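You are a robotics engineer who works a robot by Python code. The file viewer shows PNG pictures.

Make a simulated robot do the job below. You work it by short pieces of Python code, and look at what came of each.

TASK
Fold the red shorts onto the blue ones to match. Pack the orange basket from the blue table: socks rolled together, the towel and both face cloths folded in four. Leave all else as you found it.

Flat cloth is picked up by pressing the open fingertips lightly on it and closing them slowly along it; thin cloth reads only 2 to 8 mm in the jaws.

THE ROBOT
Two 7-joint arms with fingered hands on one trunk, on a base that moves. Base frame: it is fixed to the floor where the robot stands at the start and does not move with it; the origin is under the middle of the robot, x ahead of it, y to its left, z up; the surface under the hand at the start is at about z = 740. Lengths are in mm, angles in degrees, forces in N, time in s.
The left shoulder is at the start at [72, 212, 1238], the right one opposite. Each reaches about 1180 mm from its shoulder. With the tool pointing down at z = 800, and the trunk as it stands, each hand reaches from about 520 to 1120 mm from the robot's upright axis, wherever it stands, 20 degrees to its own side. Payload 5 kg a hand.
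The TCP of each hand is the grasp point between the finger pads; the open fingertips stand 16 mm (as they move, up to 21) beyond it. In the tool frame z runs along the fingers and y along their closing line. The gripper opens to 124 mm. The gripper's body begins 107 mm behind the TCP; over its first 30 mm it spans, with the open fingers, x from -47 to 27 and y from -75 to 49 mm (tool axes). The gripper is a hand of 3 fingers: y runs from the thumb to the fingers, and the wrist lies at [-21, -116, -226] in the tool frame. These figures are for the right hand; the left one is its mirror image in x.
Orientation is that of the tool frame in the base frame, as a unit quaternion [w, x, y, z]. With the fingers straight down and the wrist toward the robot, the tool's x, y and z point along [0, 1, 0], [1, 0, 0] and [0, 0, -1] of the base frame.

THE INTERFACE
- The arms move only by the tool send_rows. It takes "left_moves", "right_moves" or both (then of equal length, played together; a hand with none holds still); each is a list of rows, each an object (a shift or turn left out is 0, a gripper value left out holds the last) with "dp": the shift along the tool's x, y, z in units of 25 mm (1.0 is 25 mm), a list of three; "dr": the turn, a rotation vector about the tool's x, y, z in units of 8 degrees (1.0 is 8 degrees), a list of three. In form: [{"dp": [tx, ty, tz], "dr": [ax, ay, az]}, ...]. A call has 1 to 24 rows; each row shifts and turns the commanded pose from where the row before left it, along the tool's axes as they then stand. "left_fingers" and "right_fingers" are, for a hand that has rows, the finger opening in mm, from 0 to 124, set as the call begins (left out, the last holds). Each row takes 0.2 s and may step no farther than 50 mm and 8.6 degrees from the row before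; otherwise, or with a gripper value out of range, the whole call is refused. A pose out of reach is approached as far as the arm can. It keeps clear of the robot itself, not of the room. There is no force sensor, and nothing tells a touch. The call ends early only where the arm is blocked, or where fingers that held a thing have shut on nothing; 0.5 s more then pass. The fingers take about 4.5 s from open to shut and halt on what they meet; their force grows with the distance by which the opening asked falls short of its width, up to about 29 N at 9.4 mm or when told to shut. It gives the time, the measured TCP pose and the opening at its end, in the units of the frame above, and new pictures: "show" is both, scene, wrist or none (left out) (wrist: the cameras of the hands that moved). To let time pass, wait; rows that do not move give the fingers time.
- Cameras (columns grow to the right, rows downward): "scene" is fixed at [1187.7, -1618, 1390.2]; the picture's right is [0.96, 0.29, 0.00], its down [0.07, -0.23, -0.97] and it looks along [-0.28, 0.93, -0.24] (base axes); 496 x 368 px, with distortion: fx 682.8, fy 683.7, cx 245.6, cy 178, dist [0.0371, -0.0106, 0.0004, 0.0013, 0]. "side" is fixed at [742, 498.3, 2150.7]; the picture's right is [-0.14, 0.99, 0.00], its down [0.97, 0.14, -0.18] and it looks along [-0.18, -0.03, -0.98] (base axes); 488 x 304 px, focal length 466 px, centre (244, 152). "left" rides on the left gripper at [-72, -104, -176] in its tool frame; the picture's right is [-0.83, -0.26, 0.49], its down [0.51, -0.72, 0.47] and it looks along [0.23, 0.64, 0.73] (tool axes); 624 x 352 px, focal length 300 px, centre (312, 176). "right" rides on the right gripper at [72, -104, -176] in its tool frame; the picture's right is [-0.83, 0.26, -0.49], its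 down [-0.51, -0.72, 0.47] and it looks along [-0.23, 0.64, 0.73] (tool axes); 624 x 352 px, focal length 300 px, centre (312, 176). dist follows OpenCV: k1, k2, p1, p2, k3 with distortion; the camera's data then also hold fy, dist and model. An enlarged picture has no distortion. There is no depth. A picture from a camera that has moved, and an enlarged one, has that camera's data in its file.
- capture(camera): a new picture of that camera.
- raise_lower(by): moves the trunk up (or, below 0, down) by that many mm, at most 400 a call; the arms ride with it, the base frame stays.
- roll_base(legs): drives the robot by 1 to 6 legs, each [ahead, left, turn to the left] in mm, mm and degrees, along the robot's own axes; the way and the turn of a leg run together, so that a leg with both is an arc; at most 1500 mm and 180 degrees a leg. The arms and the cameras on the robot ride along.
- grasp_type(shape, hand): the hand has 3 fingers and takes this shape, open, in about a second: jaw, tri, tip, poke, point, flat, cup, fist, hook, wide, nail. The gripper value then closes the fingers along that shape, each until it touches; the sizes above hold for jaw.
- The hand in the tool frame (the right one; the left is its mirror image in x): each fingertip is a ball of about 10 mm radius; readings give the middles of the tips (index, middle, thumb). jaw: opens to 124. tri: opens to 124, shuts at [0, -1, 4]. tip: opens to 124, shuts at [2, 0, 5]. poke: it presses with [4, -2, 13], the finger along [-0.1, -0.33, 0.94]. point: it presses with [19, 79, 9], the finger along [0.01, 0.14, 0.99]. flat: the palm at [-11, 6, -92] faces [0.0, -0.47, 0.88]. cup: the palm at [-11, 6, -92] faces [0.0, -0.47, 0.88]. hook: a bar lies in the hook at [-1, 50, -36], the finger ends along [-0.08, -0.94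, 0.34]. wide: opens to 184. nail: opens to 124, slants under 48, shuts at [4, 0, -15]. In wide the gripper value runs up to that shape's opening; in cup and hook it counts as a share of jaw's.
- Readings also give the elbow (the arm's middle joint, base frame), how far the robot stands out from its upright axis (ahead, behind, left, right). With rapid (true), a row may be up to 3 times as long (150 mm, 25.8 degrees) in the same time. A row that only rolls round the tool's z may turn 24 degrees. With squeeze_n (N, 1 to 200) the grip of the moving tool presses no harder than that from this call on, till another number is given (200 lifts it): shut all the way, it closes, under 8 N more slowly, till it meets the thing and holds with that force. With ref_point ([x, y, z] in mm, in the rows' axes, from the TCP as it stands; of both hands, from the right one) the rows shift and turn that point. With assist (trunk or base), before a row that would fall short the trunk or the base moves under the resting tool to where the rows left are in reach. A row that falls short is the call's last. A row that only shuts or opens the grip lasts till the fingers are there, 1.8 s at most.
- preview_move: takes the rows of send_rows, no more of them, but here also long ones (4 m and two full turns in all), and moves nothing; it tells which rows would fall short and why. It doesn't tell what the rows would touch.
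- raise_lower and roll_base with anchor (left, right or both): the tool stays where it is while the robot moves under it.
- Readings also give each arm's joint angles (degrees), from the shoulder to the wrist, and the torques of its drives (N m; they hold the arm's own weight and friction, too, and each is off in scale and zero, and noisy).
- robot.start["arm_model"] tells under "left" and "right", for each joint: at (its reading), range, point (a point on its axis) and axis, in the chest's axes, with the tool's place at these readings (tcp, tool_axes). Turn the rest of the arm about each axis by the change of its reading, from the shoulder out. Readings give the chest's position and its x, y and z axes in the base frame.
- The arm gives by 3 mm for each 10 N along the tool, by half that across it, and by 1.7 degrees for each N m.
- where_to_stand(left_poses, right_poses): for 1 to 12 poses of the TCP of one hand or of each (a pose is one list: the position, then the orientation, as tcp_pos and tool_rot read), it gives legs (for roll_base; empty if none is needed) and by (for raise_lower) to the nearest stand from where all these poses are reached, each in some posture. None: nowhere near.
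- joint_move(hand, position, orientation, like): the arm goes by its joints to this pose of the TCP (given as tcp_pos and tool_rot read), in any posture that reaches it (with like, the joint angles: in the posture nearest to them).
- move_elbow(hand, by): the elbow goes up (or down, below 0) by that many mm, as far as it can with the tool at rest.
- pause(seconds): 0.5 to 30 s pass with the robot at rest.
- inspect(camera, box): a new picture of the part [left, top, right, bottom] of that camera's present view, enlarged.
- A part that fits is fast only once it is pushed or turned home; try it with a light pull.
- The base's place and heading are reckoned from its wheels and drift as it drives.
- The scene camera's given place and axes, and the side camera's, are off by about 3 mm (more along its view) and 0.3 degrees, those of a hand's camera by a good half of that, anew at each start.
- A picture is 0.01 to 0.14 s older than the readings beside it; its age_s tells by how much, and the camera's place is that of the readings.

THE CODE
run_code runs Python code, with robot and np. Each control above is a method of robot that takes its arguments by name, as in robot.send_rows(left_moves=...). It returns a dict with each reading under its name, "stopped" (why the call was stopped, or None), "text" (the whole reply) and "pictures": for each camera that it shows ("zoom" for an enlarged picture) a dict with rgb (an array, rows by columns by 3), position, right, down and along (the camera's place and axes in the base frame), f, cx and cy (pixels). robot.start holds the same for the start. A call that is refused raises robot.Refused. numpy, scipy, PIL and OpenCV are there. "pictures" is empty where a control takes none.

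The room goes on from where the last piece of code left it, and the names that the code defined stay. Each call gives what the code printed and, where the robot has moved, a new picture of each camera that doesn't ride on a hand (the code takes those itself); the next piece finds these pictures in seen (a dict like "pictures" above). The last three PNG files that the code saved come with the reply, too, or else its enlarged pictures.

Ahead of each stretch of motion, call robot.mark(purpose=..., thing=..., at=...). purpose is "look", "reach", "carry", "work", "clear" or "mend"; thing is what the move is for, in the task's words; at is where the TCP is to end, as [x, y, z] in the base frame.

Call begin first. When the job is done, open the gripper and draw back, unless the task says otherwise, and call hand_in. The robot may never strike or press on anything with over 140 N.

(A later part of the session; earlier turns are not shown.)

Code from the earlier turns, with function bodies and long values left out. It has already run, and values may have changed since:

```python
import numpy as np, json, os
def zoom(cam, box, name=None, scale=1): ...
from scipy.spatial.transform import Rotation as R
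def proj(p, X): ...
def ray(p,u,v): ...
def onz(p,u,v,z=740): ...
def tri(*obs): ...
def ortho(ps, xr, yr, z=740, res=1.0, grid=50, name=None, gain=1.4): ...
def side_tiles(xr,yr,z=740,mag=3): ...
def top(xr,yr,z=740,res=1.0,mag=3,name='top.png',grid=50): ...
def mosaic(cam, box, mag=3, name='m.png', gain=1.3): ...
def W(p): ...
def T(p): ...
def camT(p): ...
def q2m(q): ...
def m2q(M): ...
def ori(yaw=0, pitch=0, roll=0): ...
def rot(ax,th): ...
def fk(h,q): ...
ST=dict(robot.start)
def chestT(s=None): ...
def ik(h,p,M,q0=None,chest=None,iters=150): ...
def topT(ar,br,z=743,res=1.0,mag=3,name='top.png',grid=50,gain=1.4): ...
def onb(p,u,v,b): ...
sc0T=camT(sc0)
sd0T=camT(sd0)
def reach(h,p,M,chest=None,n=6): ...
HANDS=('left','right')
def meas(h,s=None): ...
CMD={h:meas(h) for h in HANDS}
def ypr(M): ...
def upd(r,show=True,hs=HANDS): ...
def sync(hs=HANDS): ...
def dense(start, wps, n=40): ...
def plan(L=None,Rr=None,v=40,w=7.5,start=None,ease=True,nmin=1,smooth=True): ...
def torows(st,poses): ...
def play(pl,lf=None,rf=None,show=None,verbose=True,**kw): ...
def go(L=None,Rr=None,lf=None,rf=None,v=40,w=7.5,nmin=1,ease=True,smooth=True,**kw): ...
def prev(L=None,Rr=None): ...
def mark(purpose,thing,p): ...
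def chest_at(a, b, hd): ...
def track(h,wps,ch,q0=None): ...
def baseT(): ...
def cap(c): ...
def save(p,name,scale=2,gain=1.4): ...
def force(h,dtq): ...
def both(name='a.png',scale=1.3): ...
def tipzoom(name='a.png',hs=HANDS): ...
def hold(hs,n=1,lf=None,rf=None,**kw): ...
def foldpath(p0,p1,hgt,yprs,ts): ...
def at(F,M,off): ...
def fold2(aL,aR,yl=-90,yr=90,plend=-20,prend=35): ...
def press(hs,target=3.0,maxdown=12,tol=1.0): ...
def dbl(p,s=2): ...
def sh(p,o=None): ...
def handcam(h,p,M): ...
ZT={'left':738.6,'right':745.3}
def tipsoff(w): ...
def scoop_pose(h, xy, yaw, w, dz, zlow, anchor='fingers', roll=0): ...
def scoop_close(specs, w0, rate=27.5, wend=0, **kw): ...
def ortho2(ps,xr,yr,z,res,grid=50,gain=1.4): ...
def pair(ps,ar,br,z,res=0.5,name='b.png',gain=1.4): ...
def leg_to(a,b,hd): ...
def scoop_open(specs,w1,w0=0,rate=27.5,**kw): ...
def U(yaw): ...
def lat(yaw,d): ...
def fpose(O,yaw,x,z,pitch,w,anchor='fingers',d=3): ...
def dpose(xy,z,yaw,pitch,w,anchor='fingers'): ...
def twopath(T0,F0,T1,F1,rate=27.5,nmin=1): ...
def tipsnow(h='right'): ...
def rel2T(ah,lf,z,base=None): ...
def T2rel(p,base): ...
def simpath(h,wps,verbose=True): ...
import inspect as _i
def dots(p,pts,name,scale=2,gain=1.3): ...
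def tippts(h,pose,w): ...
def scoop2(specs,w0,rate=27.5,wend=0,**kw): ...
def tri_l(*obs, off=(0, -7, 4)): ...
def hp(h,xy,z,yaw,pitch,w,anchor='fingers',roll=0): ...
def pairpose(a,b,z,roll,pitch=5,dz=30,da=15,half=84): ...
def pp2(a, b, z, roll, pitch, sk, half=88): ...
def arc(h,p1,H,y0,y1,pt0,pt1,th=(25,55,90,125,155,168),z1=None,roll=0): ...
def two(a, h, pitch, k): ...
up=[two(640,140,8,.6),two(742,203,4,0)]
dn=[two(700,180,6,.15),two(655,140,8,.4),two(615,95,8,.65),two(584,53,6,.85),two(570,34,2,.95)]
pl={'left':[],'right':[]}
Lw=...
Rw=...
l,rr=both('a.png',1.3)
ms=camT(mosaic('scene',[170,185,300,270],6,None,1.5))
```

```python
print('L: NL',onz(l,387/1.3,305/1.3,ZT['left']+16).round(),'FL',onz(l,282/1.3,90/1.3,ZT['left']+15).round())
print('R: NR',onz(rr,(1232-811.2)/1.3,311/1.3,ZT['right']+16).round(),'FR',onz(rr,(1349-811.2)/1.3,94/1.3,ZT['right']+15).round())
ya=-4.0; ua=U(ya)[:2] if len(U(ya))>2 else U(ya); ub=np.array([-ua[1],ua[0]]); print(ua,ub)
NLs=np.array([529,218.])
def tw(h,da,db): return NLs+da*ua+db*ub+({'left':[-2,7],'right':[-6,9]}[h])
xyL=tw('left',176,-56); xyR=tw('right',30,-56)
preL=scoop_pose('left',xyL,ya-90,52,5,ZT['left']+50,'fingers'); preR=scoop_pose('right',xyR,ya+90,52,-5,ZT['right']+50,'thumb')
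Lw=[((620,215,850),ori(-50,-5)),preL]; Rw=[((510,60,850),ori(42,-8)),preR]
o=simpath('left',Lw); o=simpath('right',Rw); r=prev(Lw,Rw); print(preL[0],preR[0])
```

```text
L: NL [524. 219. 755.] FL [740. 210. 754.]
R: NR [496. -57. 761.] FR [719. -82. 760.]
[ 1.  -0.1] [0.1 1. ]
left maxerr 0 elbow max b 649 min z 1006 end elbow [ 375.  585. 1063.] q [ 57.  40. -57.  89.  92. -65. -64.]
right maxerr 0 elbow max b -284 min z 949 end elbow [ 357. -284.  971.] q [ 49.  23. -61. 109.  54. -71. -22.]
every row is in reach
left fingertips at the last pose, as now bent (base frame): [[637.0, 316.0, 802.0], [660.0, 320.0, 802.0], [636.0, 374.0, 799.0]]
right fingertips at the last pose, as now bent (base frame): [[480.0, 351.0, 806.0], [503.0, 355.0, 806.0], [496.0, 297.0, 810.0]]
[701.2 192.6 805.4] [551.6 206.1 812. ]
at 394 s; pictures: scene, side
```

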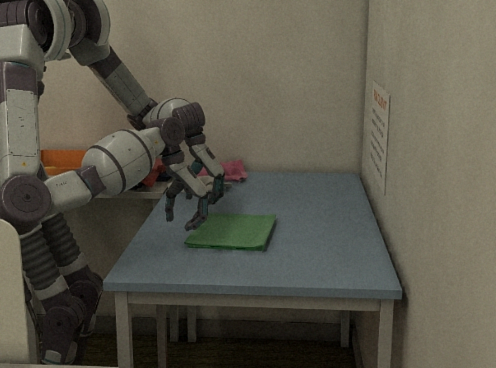

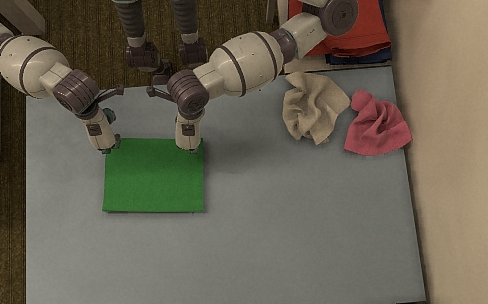

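```python
xyL=xyL+[-3,-2]; xyR=xyR+[-1,3]
preL=scoop_pose('left',xyL,ya-90,52,5,ZT['left']+50,'fingers'); preR=scoop_pose('right',xyR,ya+90,52,-5,ZT['right']+50,'thumb')
Lw[-1]=preL; Rw[-1]=preR
mark('reach','green towel',preL[0]-[0,0,52])
r=go(L=Lw,Rr=Rw,lf=52,rf=52,v=32)
l,rr=both('a.png',1.3)
pair([l,rr],[480,780],[60,300],[ZT['left']+12,ZT['right']+12],0.33,'b.png')
print(tippts('left',preL,52).round(),tippts('right',preR,52).round())
```

```text
L p=[698.9 190.8 803.6] ypr=[-94.    5.2  -0.1] err=[ 0.8  0.2 -1.8] w=49.6 tips=[[-7.8, 34.9, 5.5], [14.7, 34.7, 6.0], [-0.1, -36.2, 2.8]] elb=[ 373.  583. 1059.]
R p=[551.7 209.5 811.9] ypr=[86.1 -2.5  0.2] err=[ 1.   0.4 -0.1] w=51.1 tips=[[9.1, 34.4, 5.4], [-15.9, 36.1, 5.5], [-0.6, -36.5, 2.5]] elb=[ 357. -281.  970.]
t 397.9 stopped: None
[[687. 155. 804.]
 [712. 154. 804.]
 [701. 227. 799.]] [[545. 245. 805.]
 [569. 243. 805.]
 [548. 172. 810.]]
at 398 s; pictures: scene, side, a.png, b.png
```

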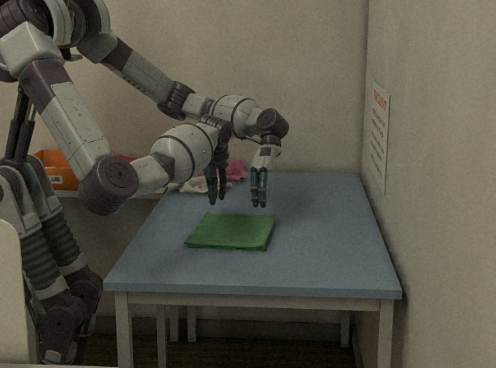

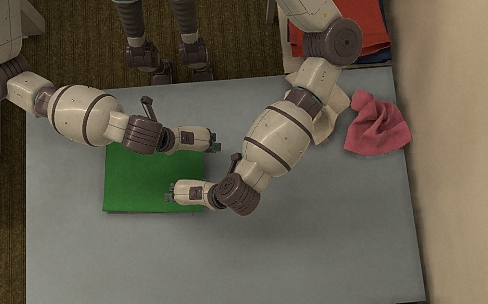

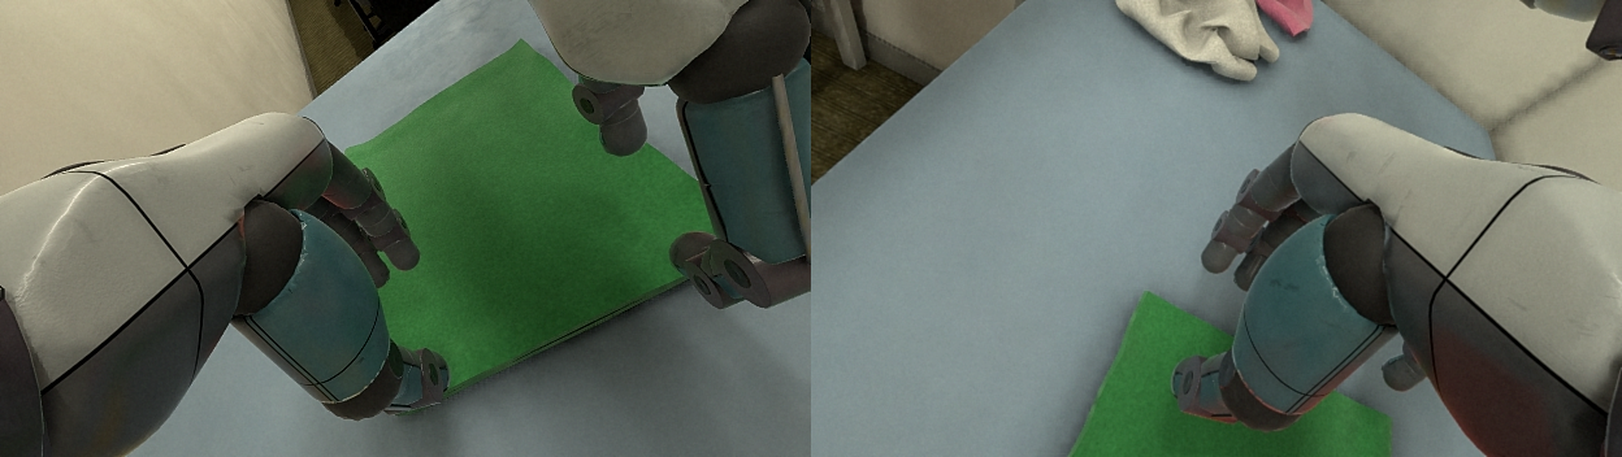

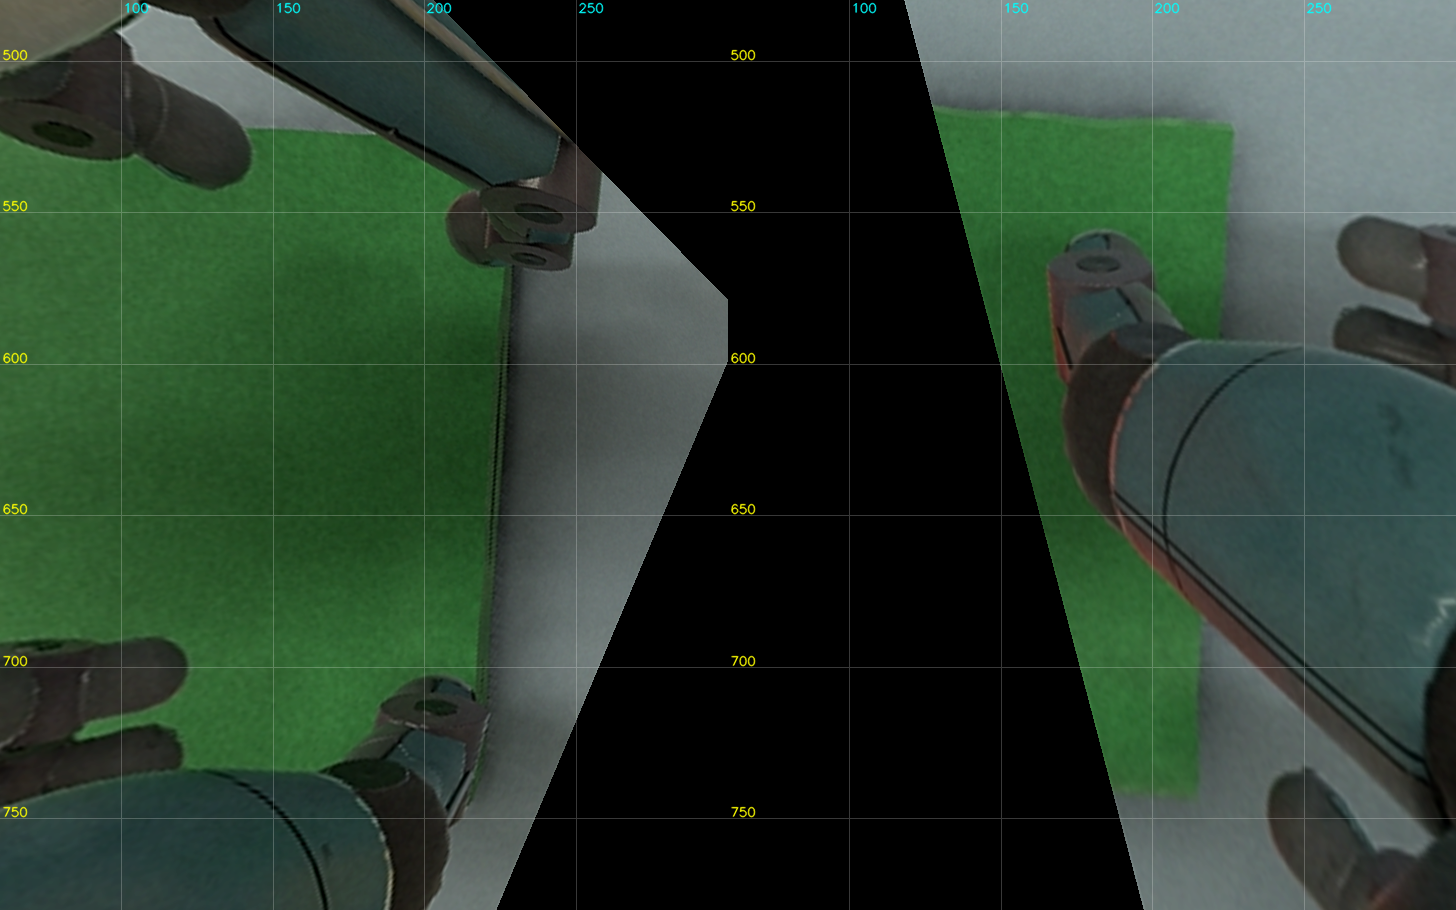

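```python
xyL=np.array([698,161.]); xyR=np.array([548,169.])
gL=scoop_pose('left',xyL,ya-90,51,5,ZT['left']-3,'fingers'); gR=scoop_pose('right',xyR,ya+90,51,-5,ZT['right']-3,'thumb')
r=go(L=[gL],Rr=[gR],v=25)
e={h:meas(h)[0][2]-CMD[h][0][2] for h in HANDS}
r=scoop2({'left':dict(xy=xyL,yaw=ya-90,dz=5,dz1=2,zlow=ZT['left']-3,zlow1=ZT['left']-1.5,anchor='fingers'),
          'right':dict(xy=xyR,yaw=ya+90,dz=-5,dz1=-3,zlow=ZT['right']-3,zlow1=ZT['right']-1.5,anchor='thumb')},51)
r=hold(HANDS,1,lf=0,rf=0)
l,rr=both('b.png',1.3)
ps=tipzoom('a.png')
ms=camT(mosaic('scene',[185,175,295,260],6,None,1.5)); save(ms,'c.png',1.7,1.6)
```

```text
L p=[700.8 195.9 754.9] ypr=[-94.    4.7  -0. ] err=[ 0.4 -0.4  2.5] w=50.5 tips=[[-7.8, 34.9, 5.5], [14.7, 34.7, 6.0], [-0.1, -36.2, 2.8]] elb=[ 370.  570. 1045.]
R p=[551.1 206.9 761.5] ypr=[86.1 -2.4  0.1] err=[0.5 1.4 2.5] w=51.5 tips=[[7.1, 34.9, 5.5], [-15.9, 36.1, 5.5], [0.1, -37.9, 3.0]] elb=[ 341. -280.  959.]
t 399.2 stopped: None
L p=[699.6 172.5 755.9] ypr=[-93.9   9.6  -0.1] err=[0.9 1.3 3.5] w=0.0 tips=[[-8.9, 5.1, 6.1], [15.8, 5.8, 5.6], [-0.8, -18.0, 5.0]] elb=[ 367.  561. 1033.]
R p=[549.  182.3 762.5] ypr=[86.1 -3.8  0.2] err=[0.2 2.1 3. ] w=1.6 tips=[[9.4, 7.0, 5.6], [-16.3, 8.1, 6.4], [-0.5, -19.0, 3.4]] elb=[ 337. -298.  964.]
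t 401.8 stopped: None
L p=[698.8 171.7 755.2] ypr=[-93.9   9.8  -0.1] err=[0.1 0.5 2.8] w=0.0 tips=[[-9.4, 3.3, 5.7], [17.5, 3.1, 4.4], [0.7, -16.2, 4.3]] elb=[ 366.  560. 1032.]
R p=[549.6 181.7 762.8] ypr=[86.1 -3.8  0.2] err=[0.8 1.5 3.3] w=0.0 tips=[[8.5, 6.5, 5.0], [-15.0, 6.4, 6.2], [-3.2, -16.1, 4.9]] elb=[ 337. -298.  964.]
t 402.7 stopped: None
at 403 s; pictures: scene, side, b.png, a.png, c.png
```

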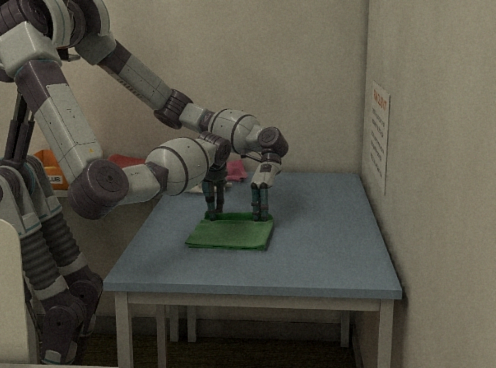

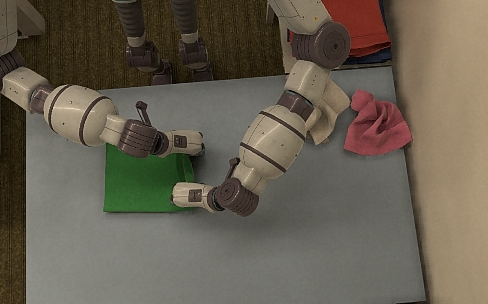

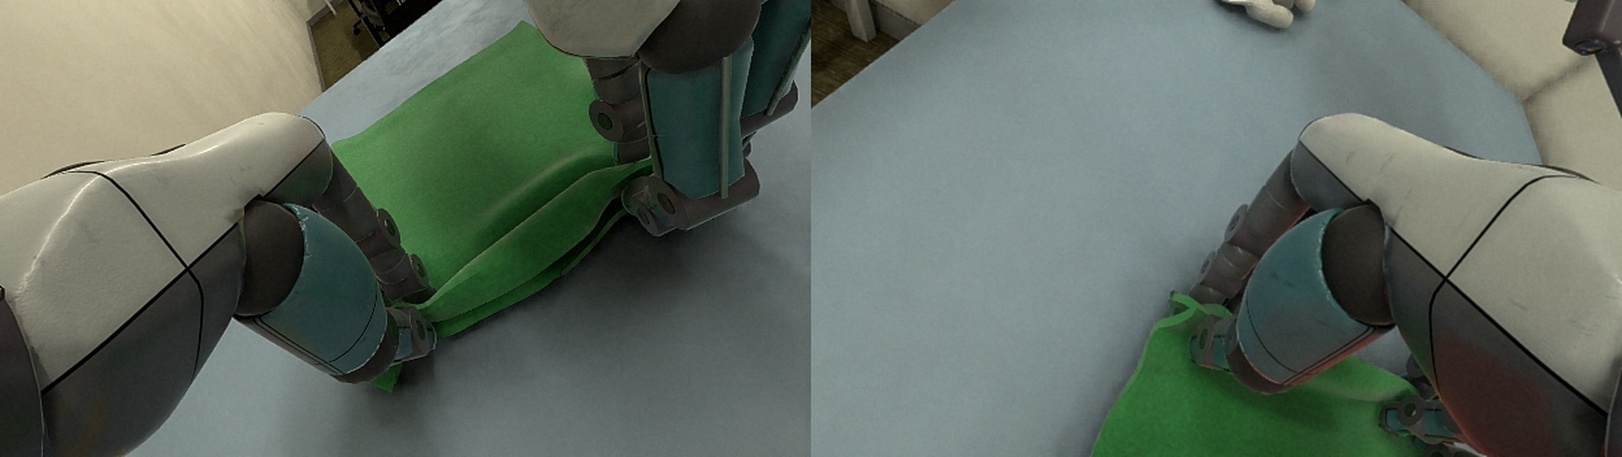

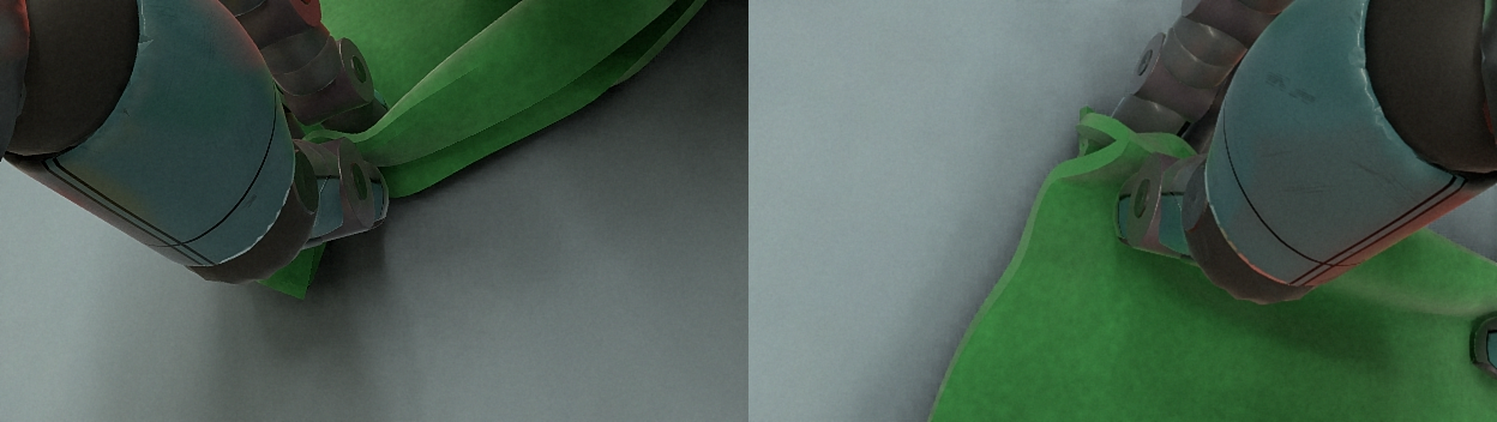

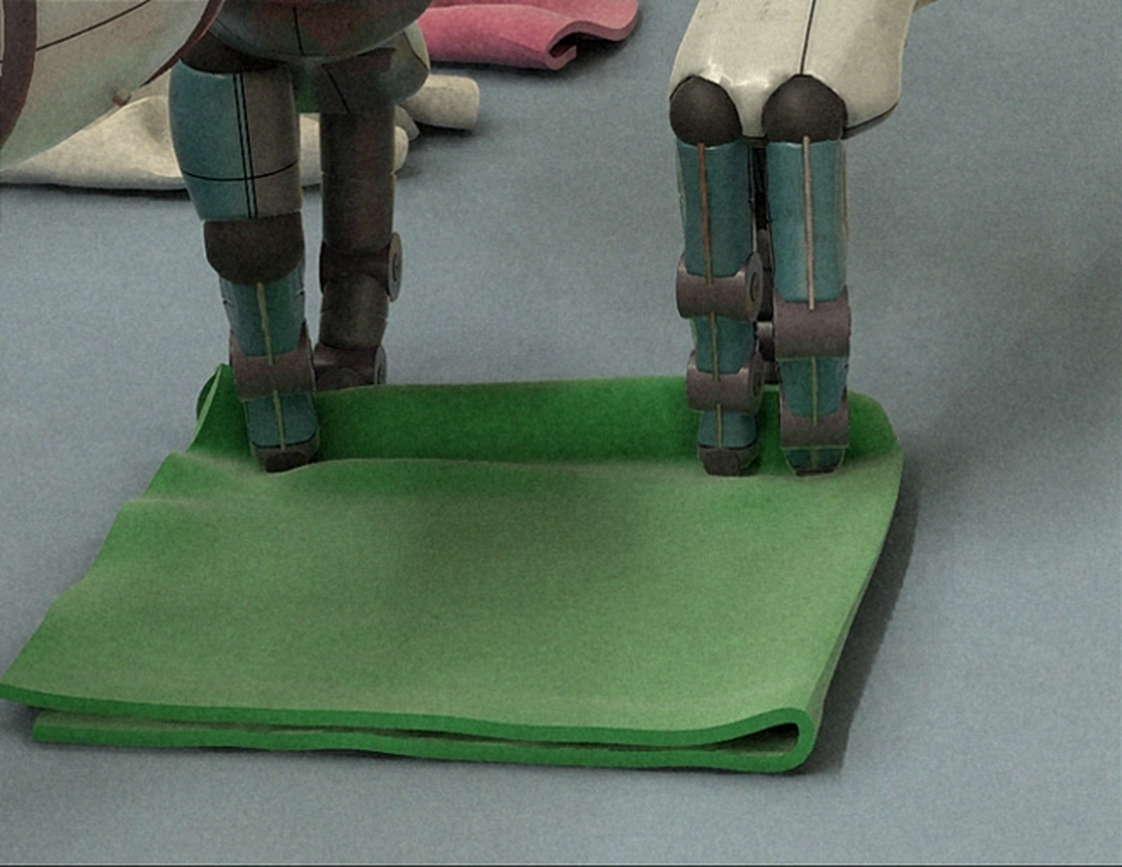

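```python
S0={h:meas(h)[0].copy() for h in HANDS}
def f2(s,h,tilt):
    return ((*(S0['left'][:2]-s*ub),ZT['left']+h),ori(ya-90,-tilt)),((*(S0['right'][:2]-s*ub),ZT['right']+h),ori(ya+90,tilt))
up=[f2(20,62,-4),f2(58,108,0),f2(100,135,3)]
mark('work','green towel',f2(187,46,6)[0][0])
r=go(L=[w[0] for w in up],Rr=[w[1] for w in up],v=28)
l,rr=both('b.png',1.3)
ms=camT(mosaic('scene',[185,165,295,260],6,None,1.5)); save(ms,'c.png',1.7,1.6)
ps,raw=topT([450,800],[-150,280],z=752,res=0.45,mag=4,name='a.png')
```

```text
L p=[692.9  72.  872.2] ypr=[-93.8  -2.9  -0.1] err=[ 1.   0.  -1.4] w=0.0 tips=[[-9.4, 3.3, 5.7], [16.8, 3.3, 3.4], [0.7, -16.2, 4.3]] elb=[ 442.  517. 1076.]
R p=[543.7  83.3 880.5] ypr=[85.9  3.1  0.1] err=[1.1 1.4 0.2] w=0.0 tips=[[7.2, 5.8, 5.3], [-15.0, 6.4, 6.2], [-3.2, -16.1, 4.9]] elb=[ 310. -404. 1017.]
t 404.6 stopped: None
at 405 s; pictures: scene, side, b.png, c.png, a.png
```

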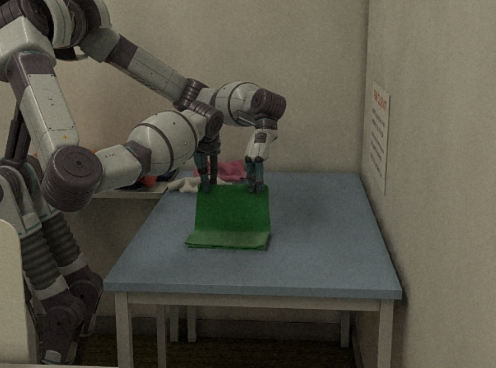

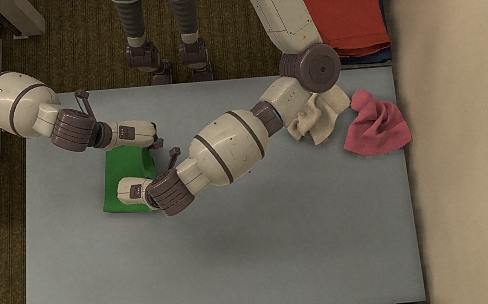

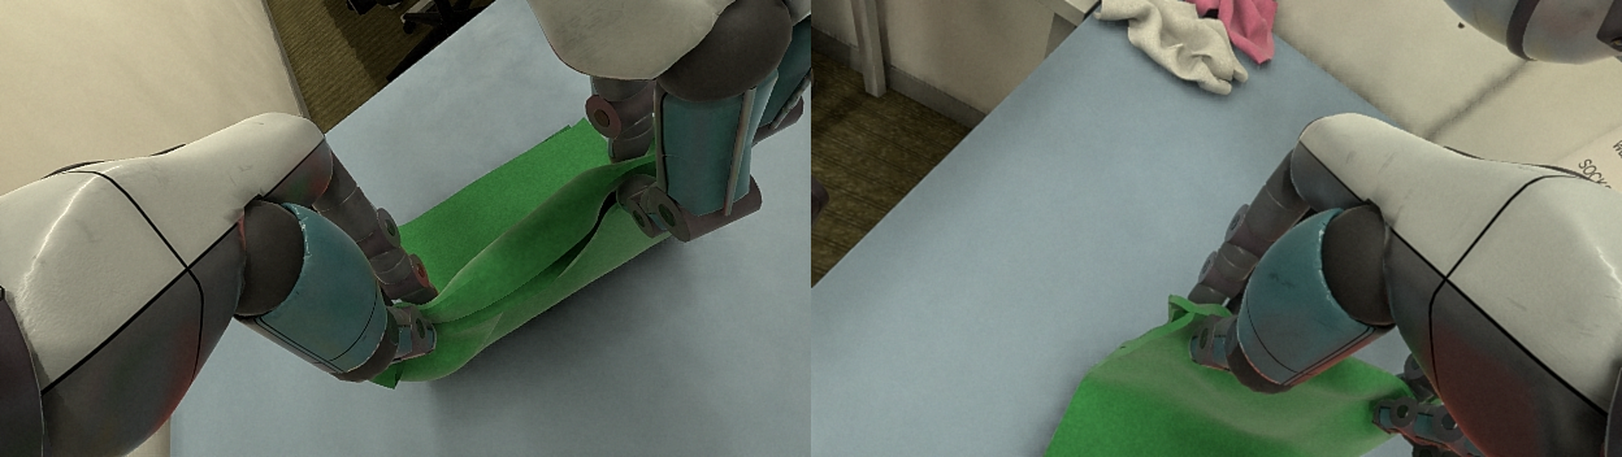

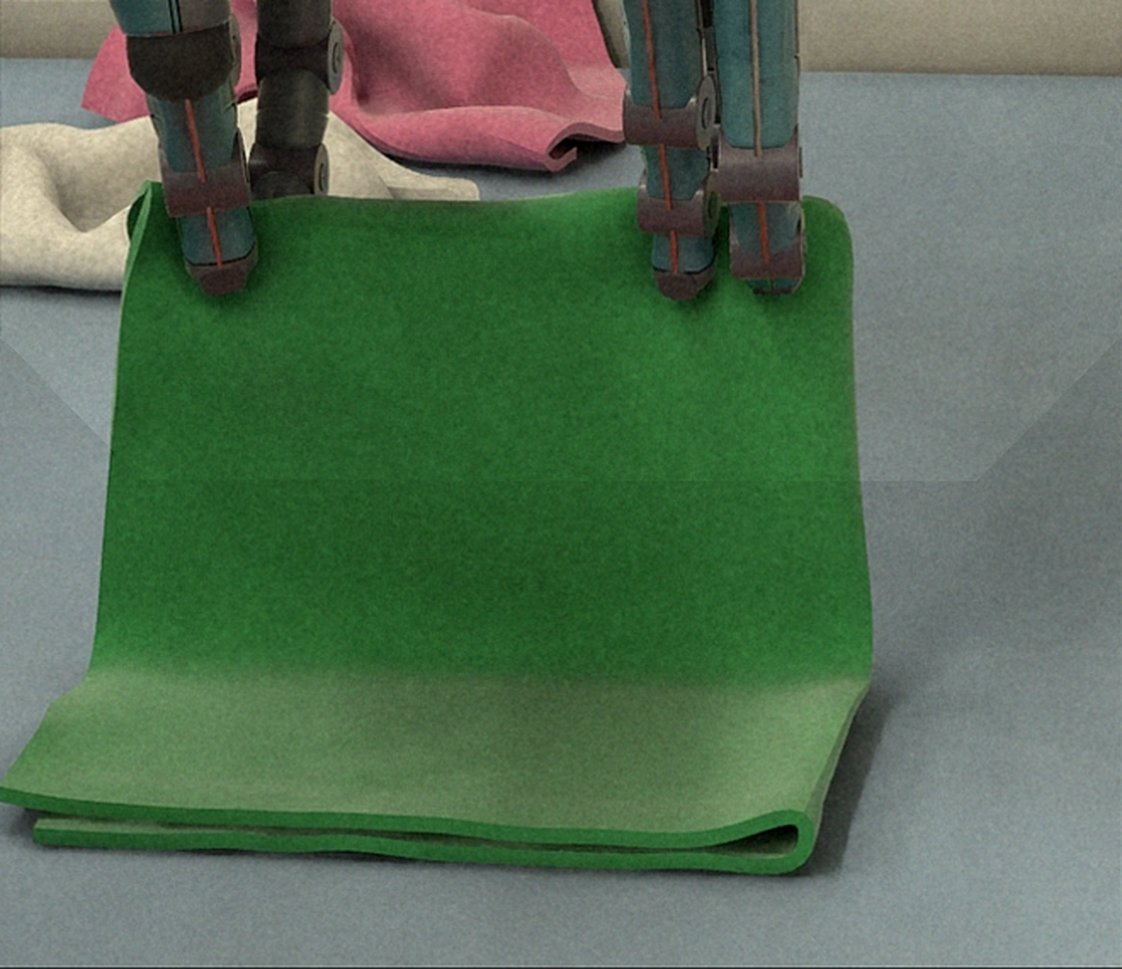

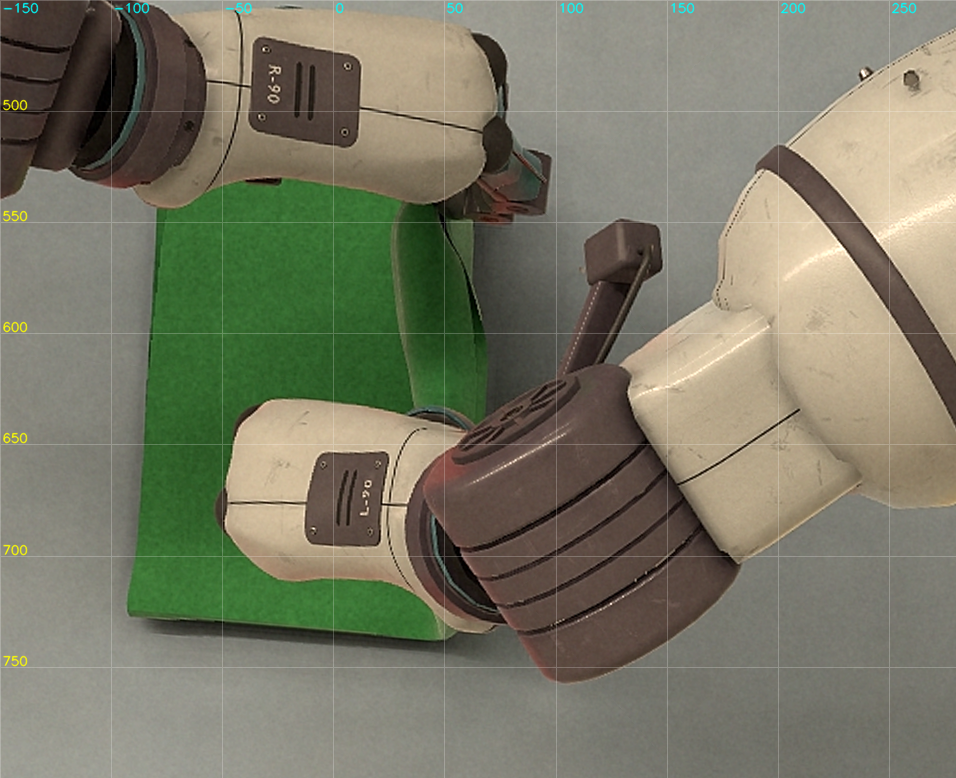

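```python
dn=[f2(124,116,5),f2(153,82,6),f2(182,46,6)]
r=go(L=[w[0] for w in dn],Rr=[w[1] for w in dn],v=22)
l,rr=both('b.png',1.3)
ms=camT(mosaic('scene',[175,175,285,260],6,None,1.5)); save(ms,'c.png',1.7,1.6)
ps,raw=topT([450,800],[-150,280],z=756,res=0.45,mag=4,name='a.png')
```

```text
L p=[687.1 -10.1 783.6] ypr=[-93.8  -6.2   0. ] err=[ 1.  -0.3 -1. ] w=0.0 tips=[[-9.4, 3.3, 5.7], [16.8, 3.3, 3.4], [0.7, -16.2, 4.3]] elb=[ 454.  437. 1042.]
R p=[538.    0.6 791.2] ypr=[86.   6.   0.1] err=[ 1.2  0.4 -0.1] w=0.0 tips=[[7.2, 5.8, 5.3], [-15.0, 6.4, 6.2], [-3.2, -16.1, 4.9]] elb=[ 240. -456. 1028.]
t 407.5 stopped: None
at 407 s; pictures: scene, side, b.png, c.png, a.png
```

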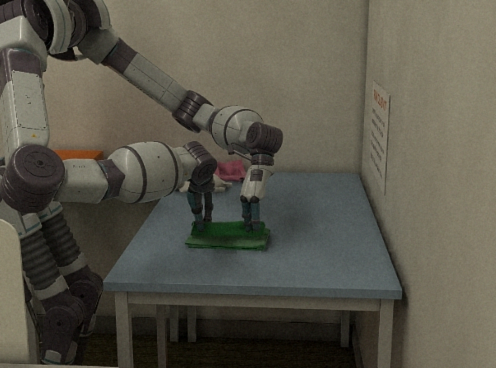

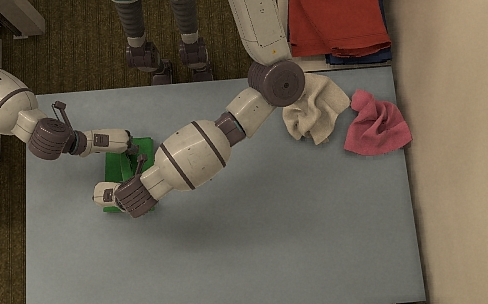

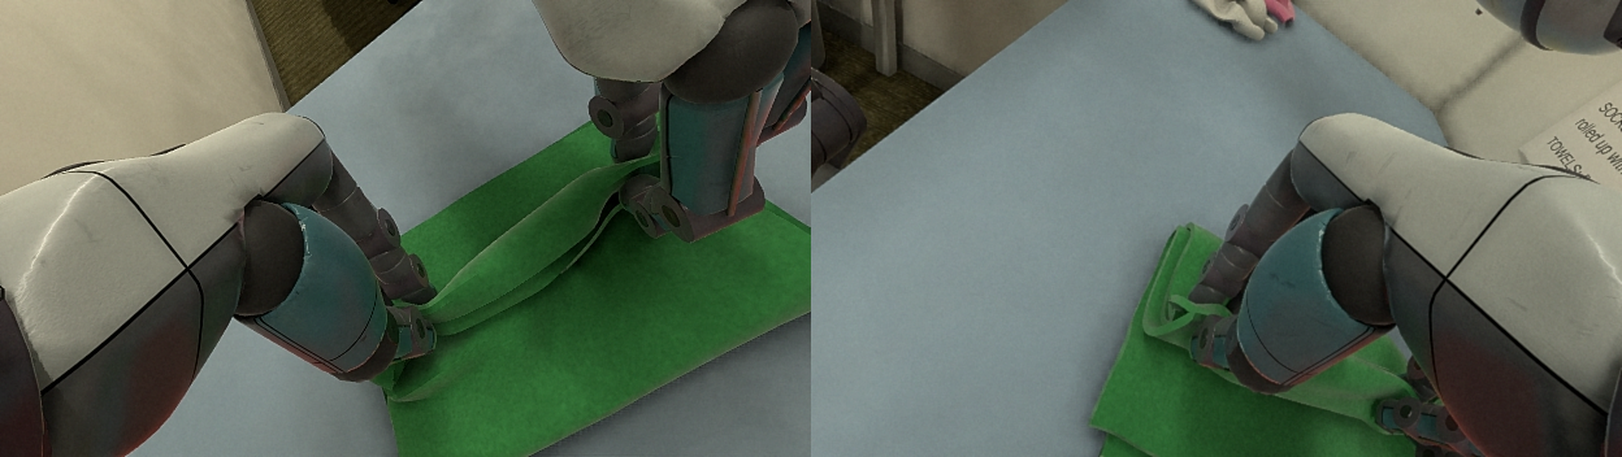

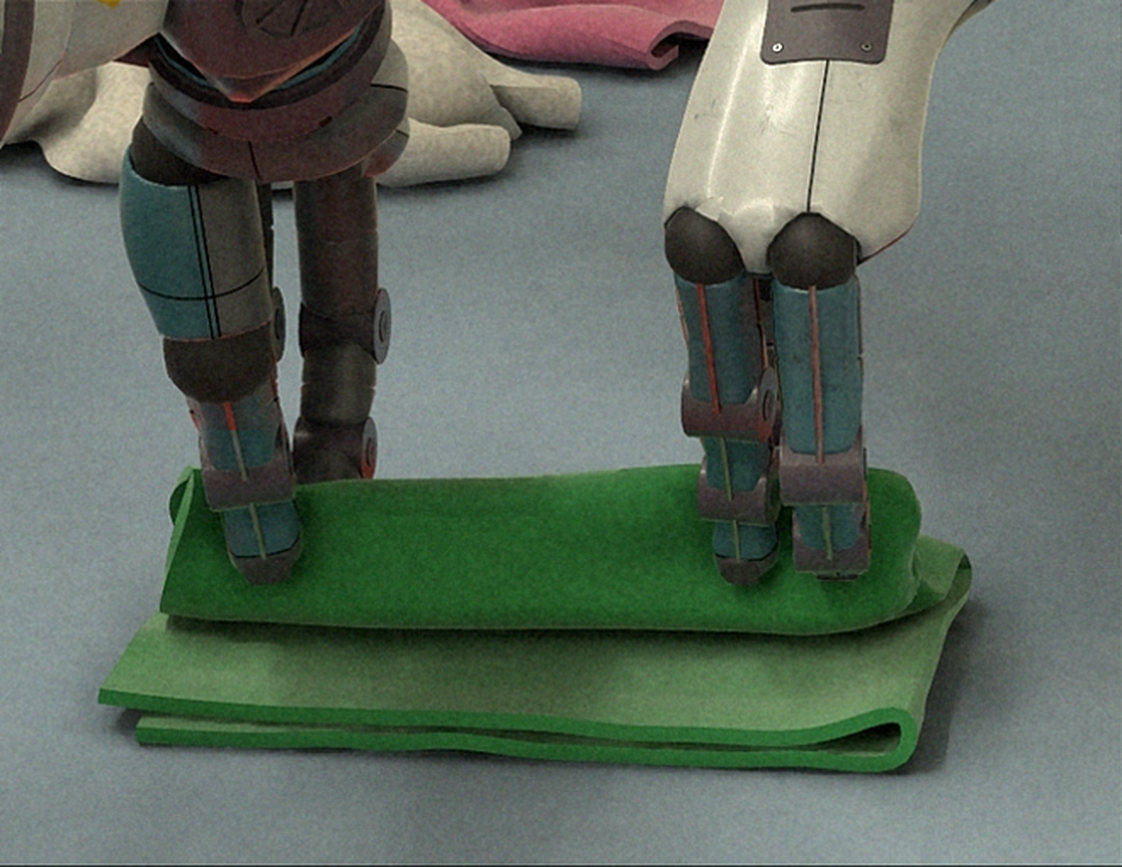

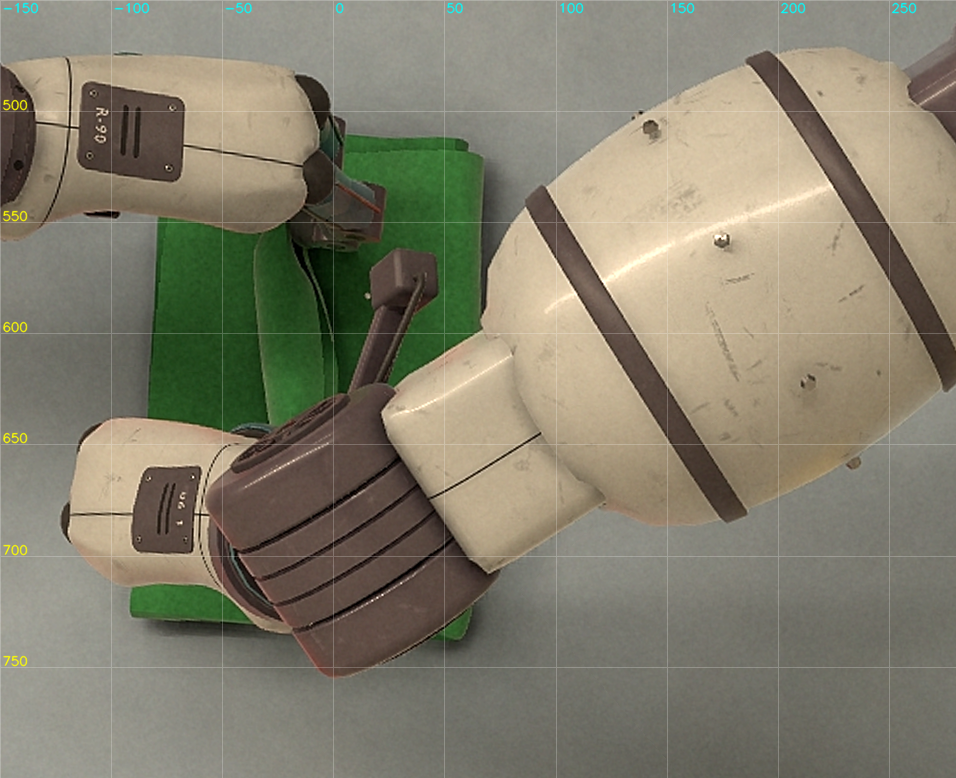

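```python
def rk(s,z,tilt,w):
    return hp('left',S0['left'][:2]-s*ub,z,ya-90,tilt,w,'thumb'),hp('right',S0['right'][:2]-s*ub,z,ya+90,-tilt,w,'fingers')
pl={'left':[],'right':[]}
for i in range(7):
    k=(i+1)/7; w=min(36,5.5*(i+1)); a_,b_=rk(171+6*min(1,2*k)-36*k*k,41+6*k,-6+30*k,w)
    pl['left'].append(a_); pl['right'].append(b_)
mark('clear','green towel',pl['left'][-1][0])
r=play(pl,lf=36,rf=36)
l,rr=both('b.png',1.3)
ms=camT(mosaic('scene',[175,175,285,260],6,None,1.5)); save(ms,'c.png',1.7,1.6)
ps,raw=topT([450,800],[-150,280],z=766,res=0.45,mag=4,name='a.png')
```

```text
L p=[688.1   5.8 799.3] ypr=[-93.9  23.7   0.1] err=[ 0.9 -0.3 -1.3] w=36.6 tips=[[-9.1, 28.0, 4.8], [14.9, 27.8, 4.8], [0.1, -29.1, 3.4]] elb=[380. 480. 990.]
R p=[538.7  19.5 806.5] ypr=[ 86.  -24.    0.3] err=[ 0.6  1.5 -1.6] w=38.1 tips=[[7.8, 28.4, 5.6], [-15.9, 27.6, 3.9], [-0.1, -28.8, 3.7]] elb=[ 340. -378. 1016.]
t 410.0 stopped: None
at 410 s; pictures: scene, side, b.png, c.png, a.png
```

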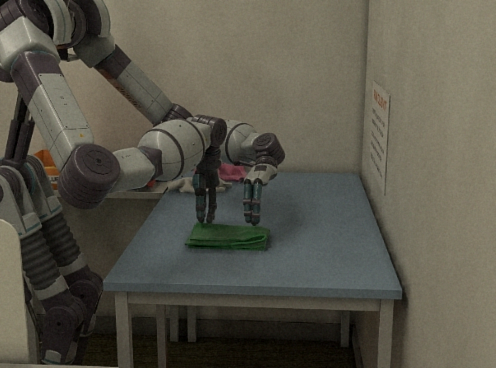

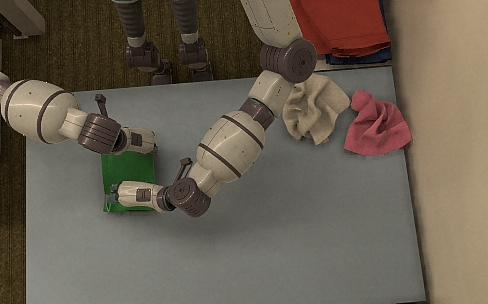

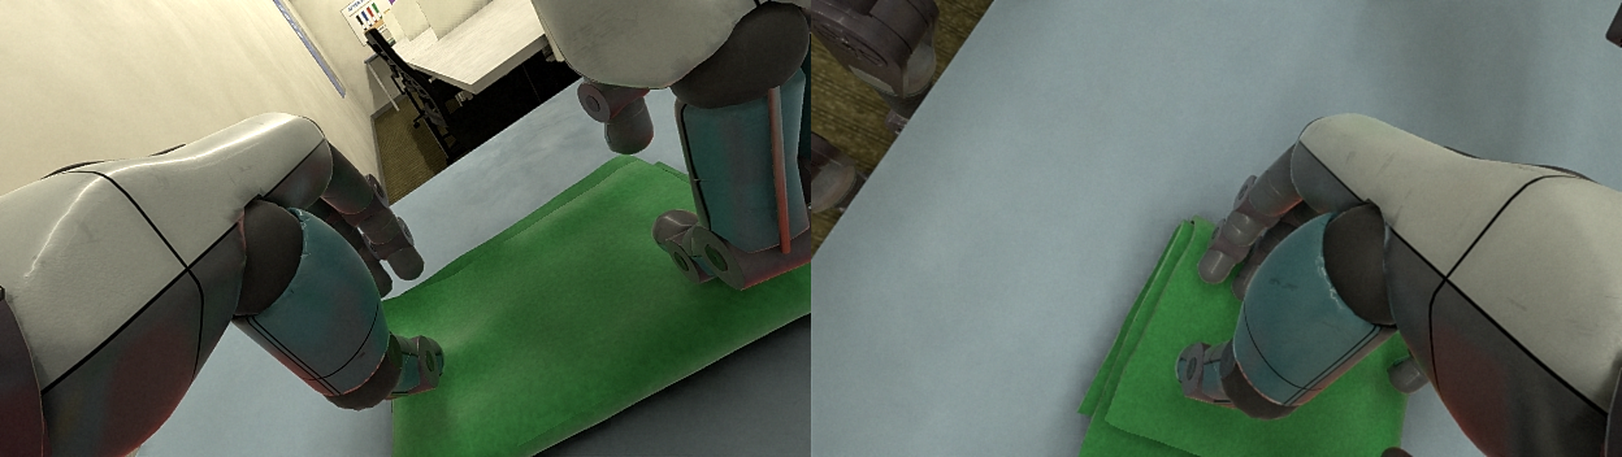

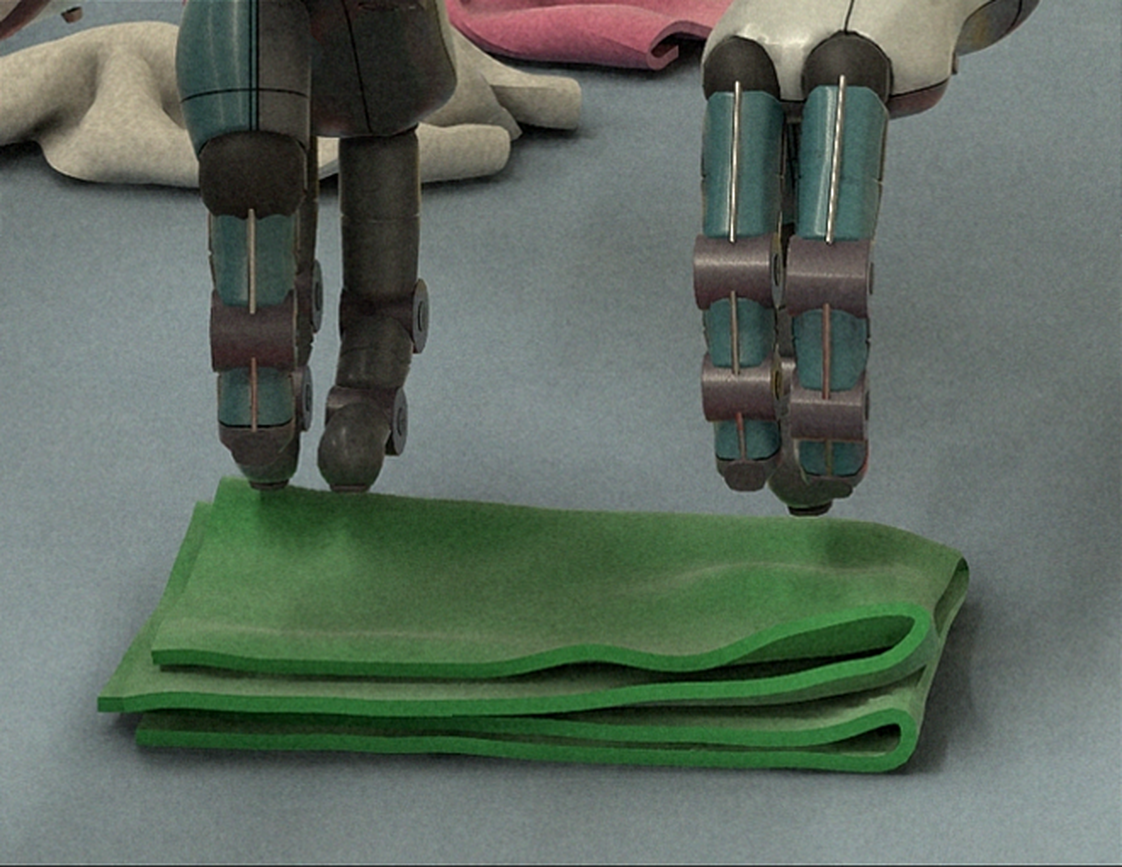

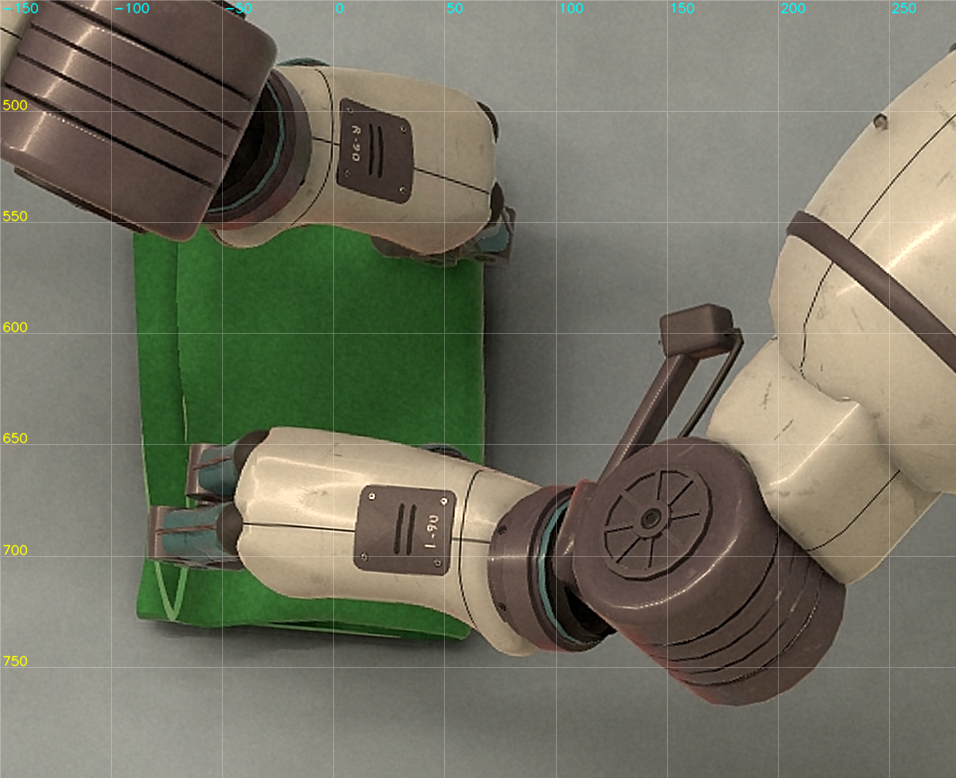

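```python
print(ST['stands out'],baseT(),ST['chest position'])
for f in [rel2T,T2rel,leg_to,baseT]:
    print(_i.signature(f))
def equiv(p,M,st):   # pose seen from stand st=(a,b,hd) -> the same pose relative to the present stand
    b0=baseT(); Rz=R.from_euler('z',b0[2]-st[2],degrees=True).as_matrix()
    return Rz@(np.array(p,float)-[st[0],st[1],0])+[b0[0],b0[1],0],Rz@M
def back(p,st):
    b0=baseT(); Rz=R.from_euler('z',st[2]-b0[2],degrees=True).as_matrix()
    return Rz@(np.array(p,float)-[b0[0],b0[1],0])+[st[0],st[1],0]
def simst(h,wps,st):
    o=simpath(h,[equiv(p,M,st) for p,M in wps],verbose=False); E=np.array([back(x[1],st) for x in o])
    print(h,'maxerr',round(max(x[0] for x in o)),'end elbow',E[-1].round(),'q',o[-1][3].round()); return o,E
for st in [(55,70,45),(55,70,55),(55,70,65)]:
    print(st)
    simst('left',[((200,620,1000),ori(60)),((-110,760,960),ori(90,15)),((-110,680,785),ori(90,10))],st)
    simst('left',[((200,620,1000),ori(60)),((-50,620,940),ori(90,10)),((-50,545,785),ori(90,0))],st)
    simst('left',[((500,600,900),ori(30)),((560,700,770),ori(30))],st)
    simst('right',[((560,400,900),ori(60)),((590,780,790),ori(70))],st)
    simst('left',[((700,400,900),ori(0)),((850,420,770),ori(0))],st)
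    simst('right',[((700,200,900),ori(10)),((850,200,770),ori(0))],st)
save(sc0T,'a.png',1,1.3)
save(sd0T,'b.png',1,1.3)
```

```text
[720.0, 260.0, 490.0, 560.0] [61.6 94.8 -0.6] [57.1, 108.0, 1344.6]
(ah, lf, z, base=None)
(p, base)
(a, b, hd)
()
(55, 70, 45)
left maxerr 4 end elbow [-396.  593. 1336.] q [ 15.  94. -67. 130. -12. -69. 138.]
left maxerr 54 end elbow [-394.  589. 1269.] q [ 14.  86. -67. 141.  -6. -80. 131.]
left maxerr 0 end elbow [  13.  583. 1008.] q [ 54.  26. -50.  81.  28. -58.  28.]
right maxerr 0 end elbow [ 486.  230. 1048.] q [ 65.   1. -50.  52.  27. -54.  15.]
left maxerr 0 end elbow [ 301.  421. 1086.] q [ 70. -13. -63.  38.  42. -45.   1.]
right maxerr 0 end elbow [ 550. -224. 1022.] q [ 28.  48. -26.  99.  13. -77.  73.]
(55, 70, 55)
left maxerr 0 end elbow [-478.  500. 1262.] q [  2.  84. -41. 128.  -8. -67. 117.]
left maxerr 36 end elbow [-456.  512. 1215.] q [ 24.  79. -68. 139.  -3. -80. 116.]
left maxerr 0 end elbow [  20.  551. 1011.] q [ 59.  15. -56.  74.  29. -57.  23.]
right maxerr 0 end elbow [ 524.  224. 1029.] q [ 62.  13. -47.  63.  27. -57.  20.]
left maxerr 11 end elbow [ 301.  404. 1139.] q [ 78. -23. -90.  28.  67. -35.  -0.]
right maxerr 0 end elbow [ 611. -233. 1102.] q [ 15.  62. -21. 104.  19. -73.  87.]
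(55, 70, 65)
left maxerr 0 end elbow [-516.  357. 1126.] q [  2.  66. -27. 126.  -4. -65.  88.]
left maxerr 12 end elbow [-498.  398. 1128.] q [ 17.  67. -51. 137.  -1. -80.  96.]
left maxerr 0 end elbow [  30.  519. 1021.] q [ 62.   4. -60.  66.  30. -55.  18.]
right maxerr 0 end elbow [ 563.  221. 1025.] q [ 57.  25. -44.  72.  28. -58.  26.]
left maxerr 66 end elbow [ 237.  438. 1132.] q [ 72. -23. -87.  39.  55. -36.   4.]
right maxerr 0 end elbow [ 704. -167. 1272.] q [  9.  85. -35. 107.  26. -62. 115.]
at 410 s; pictures: a.png, b.png
```

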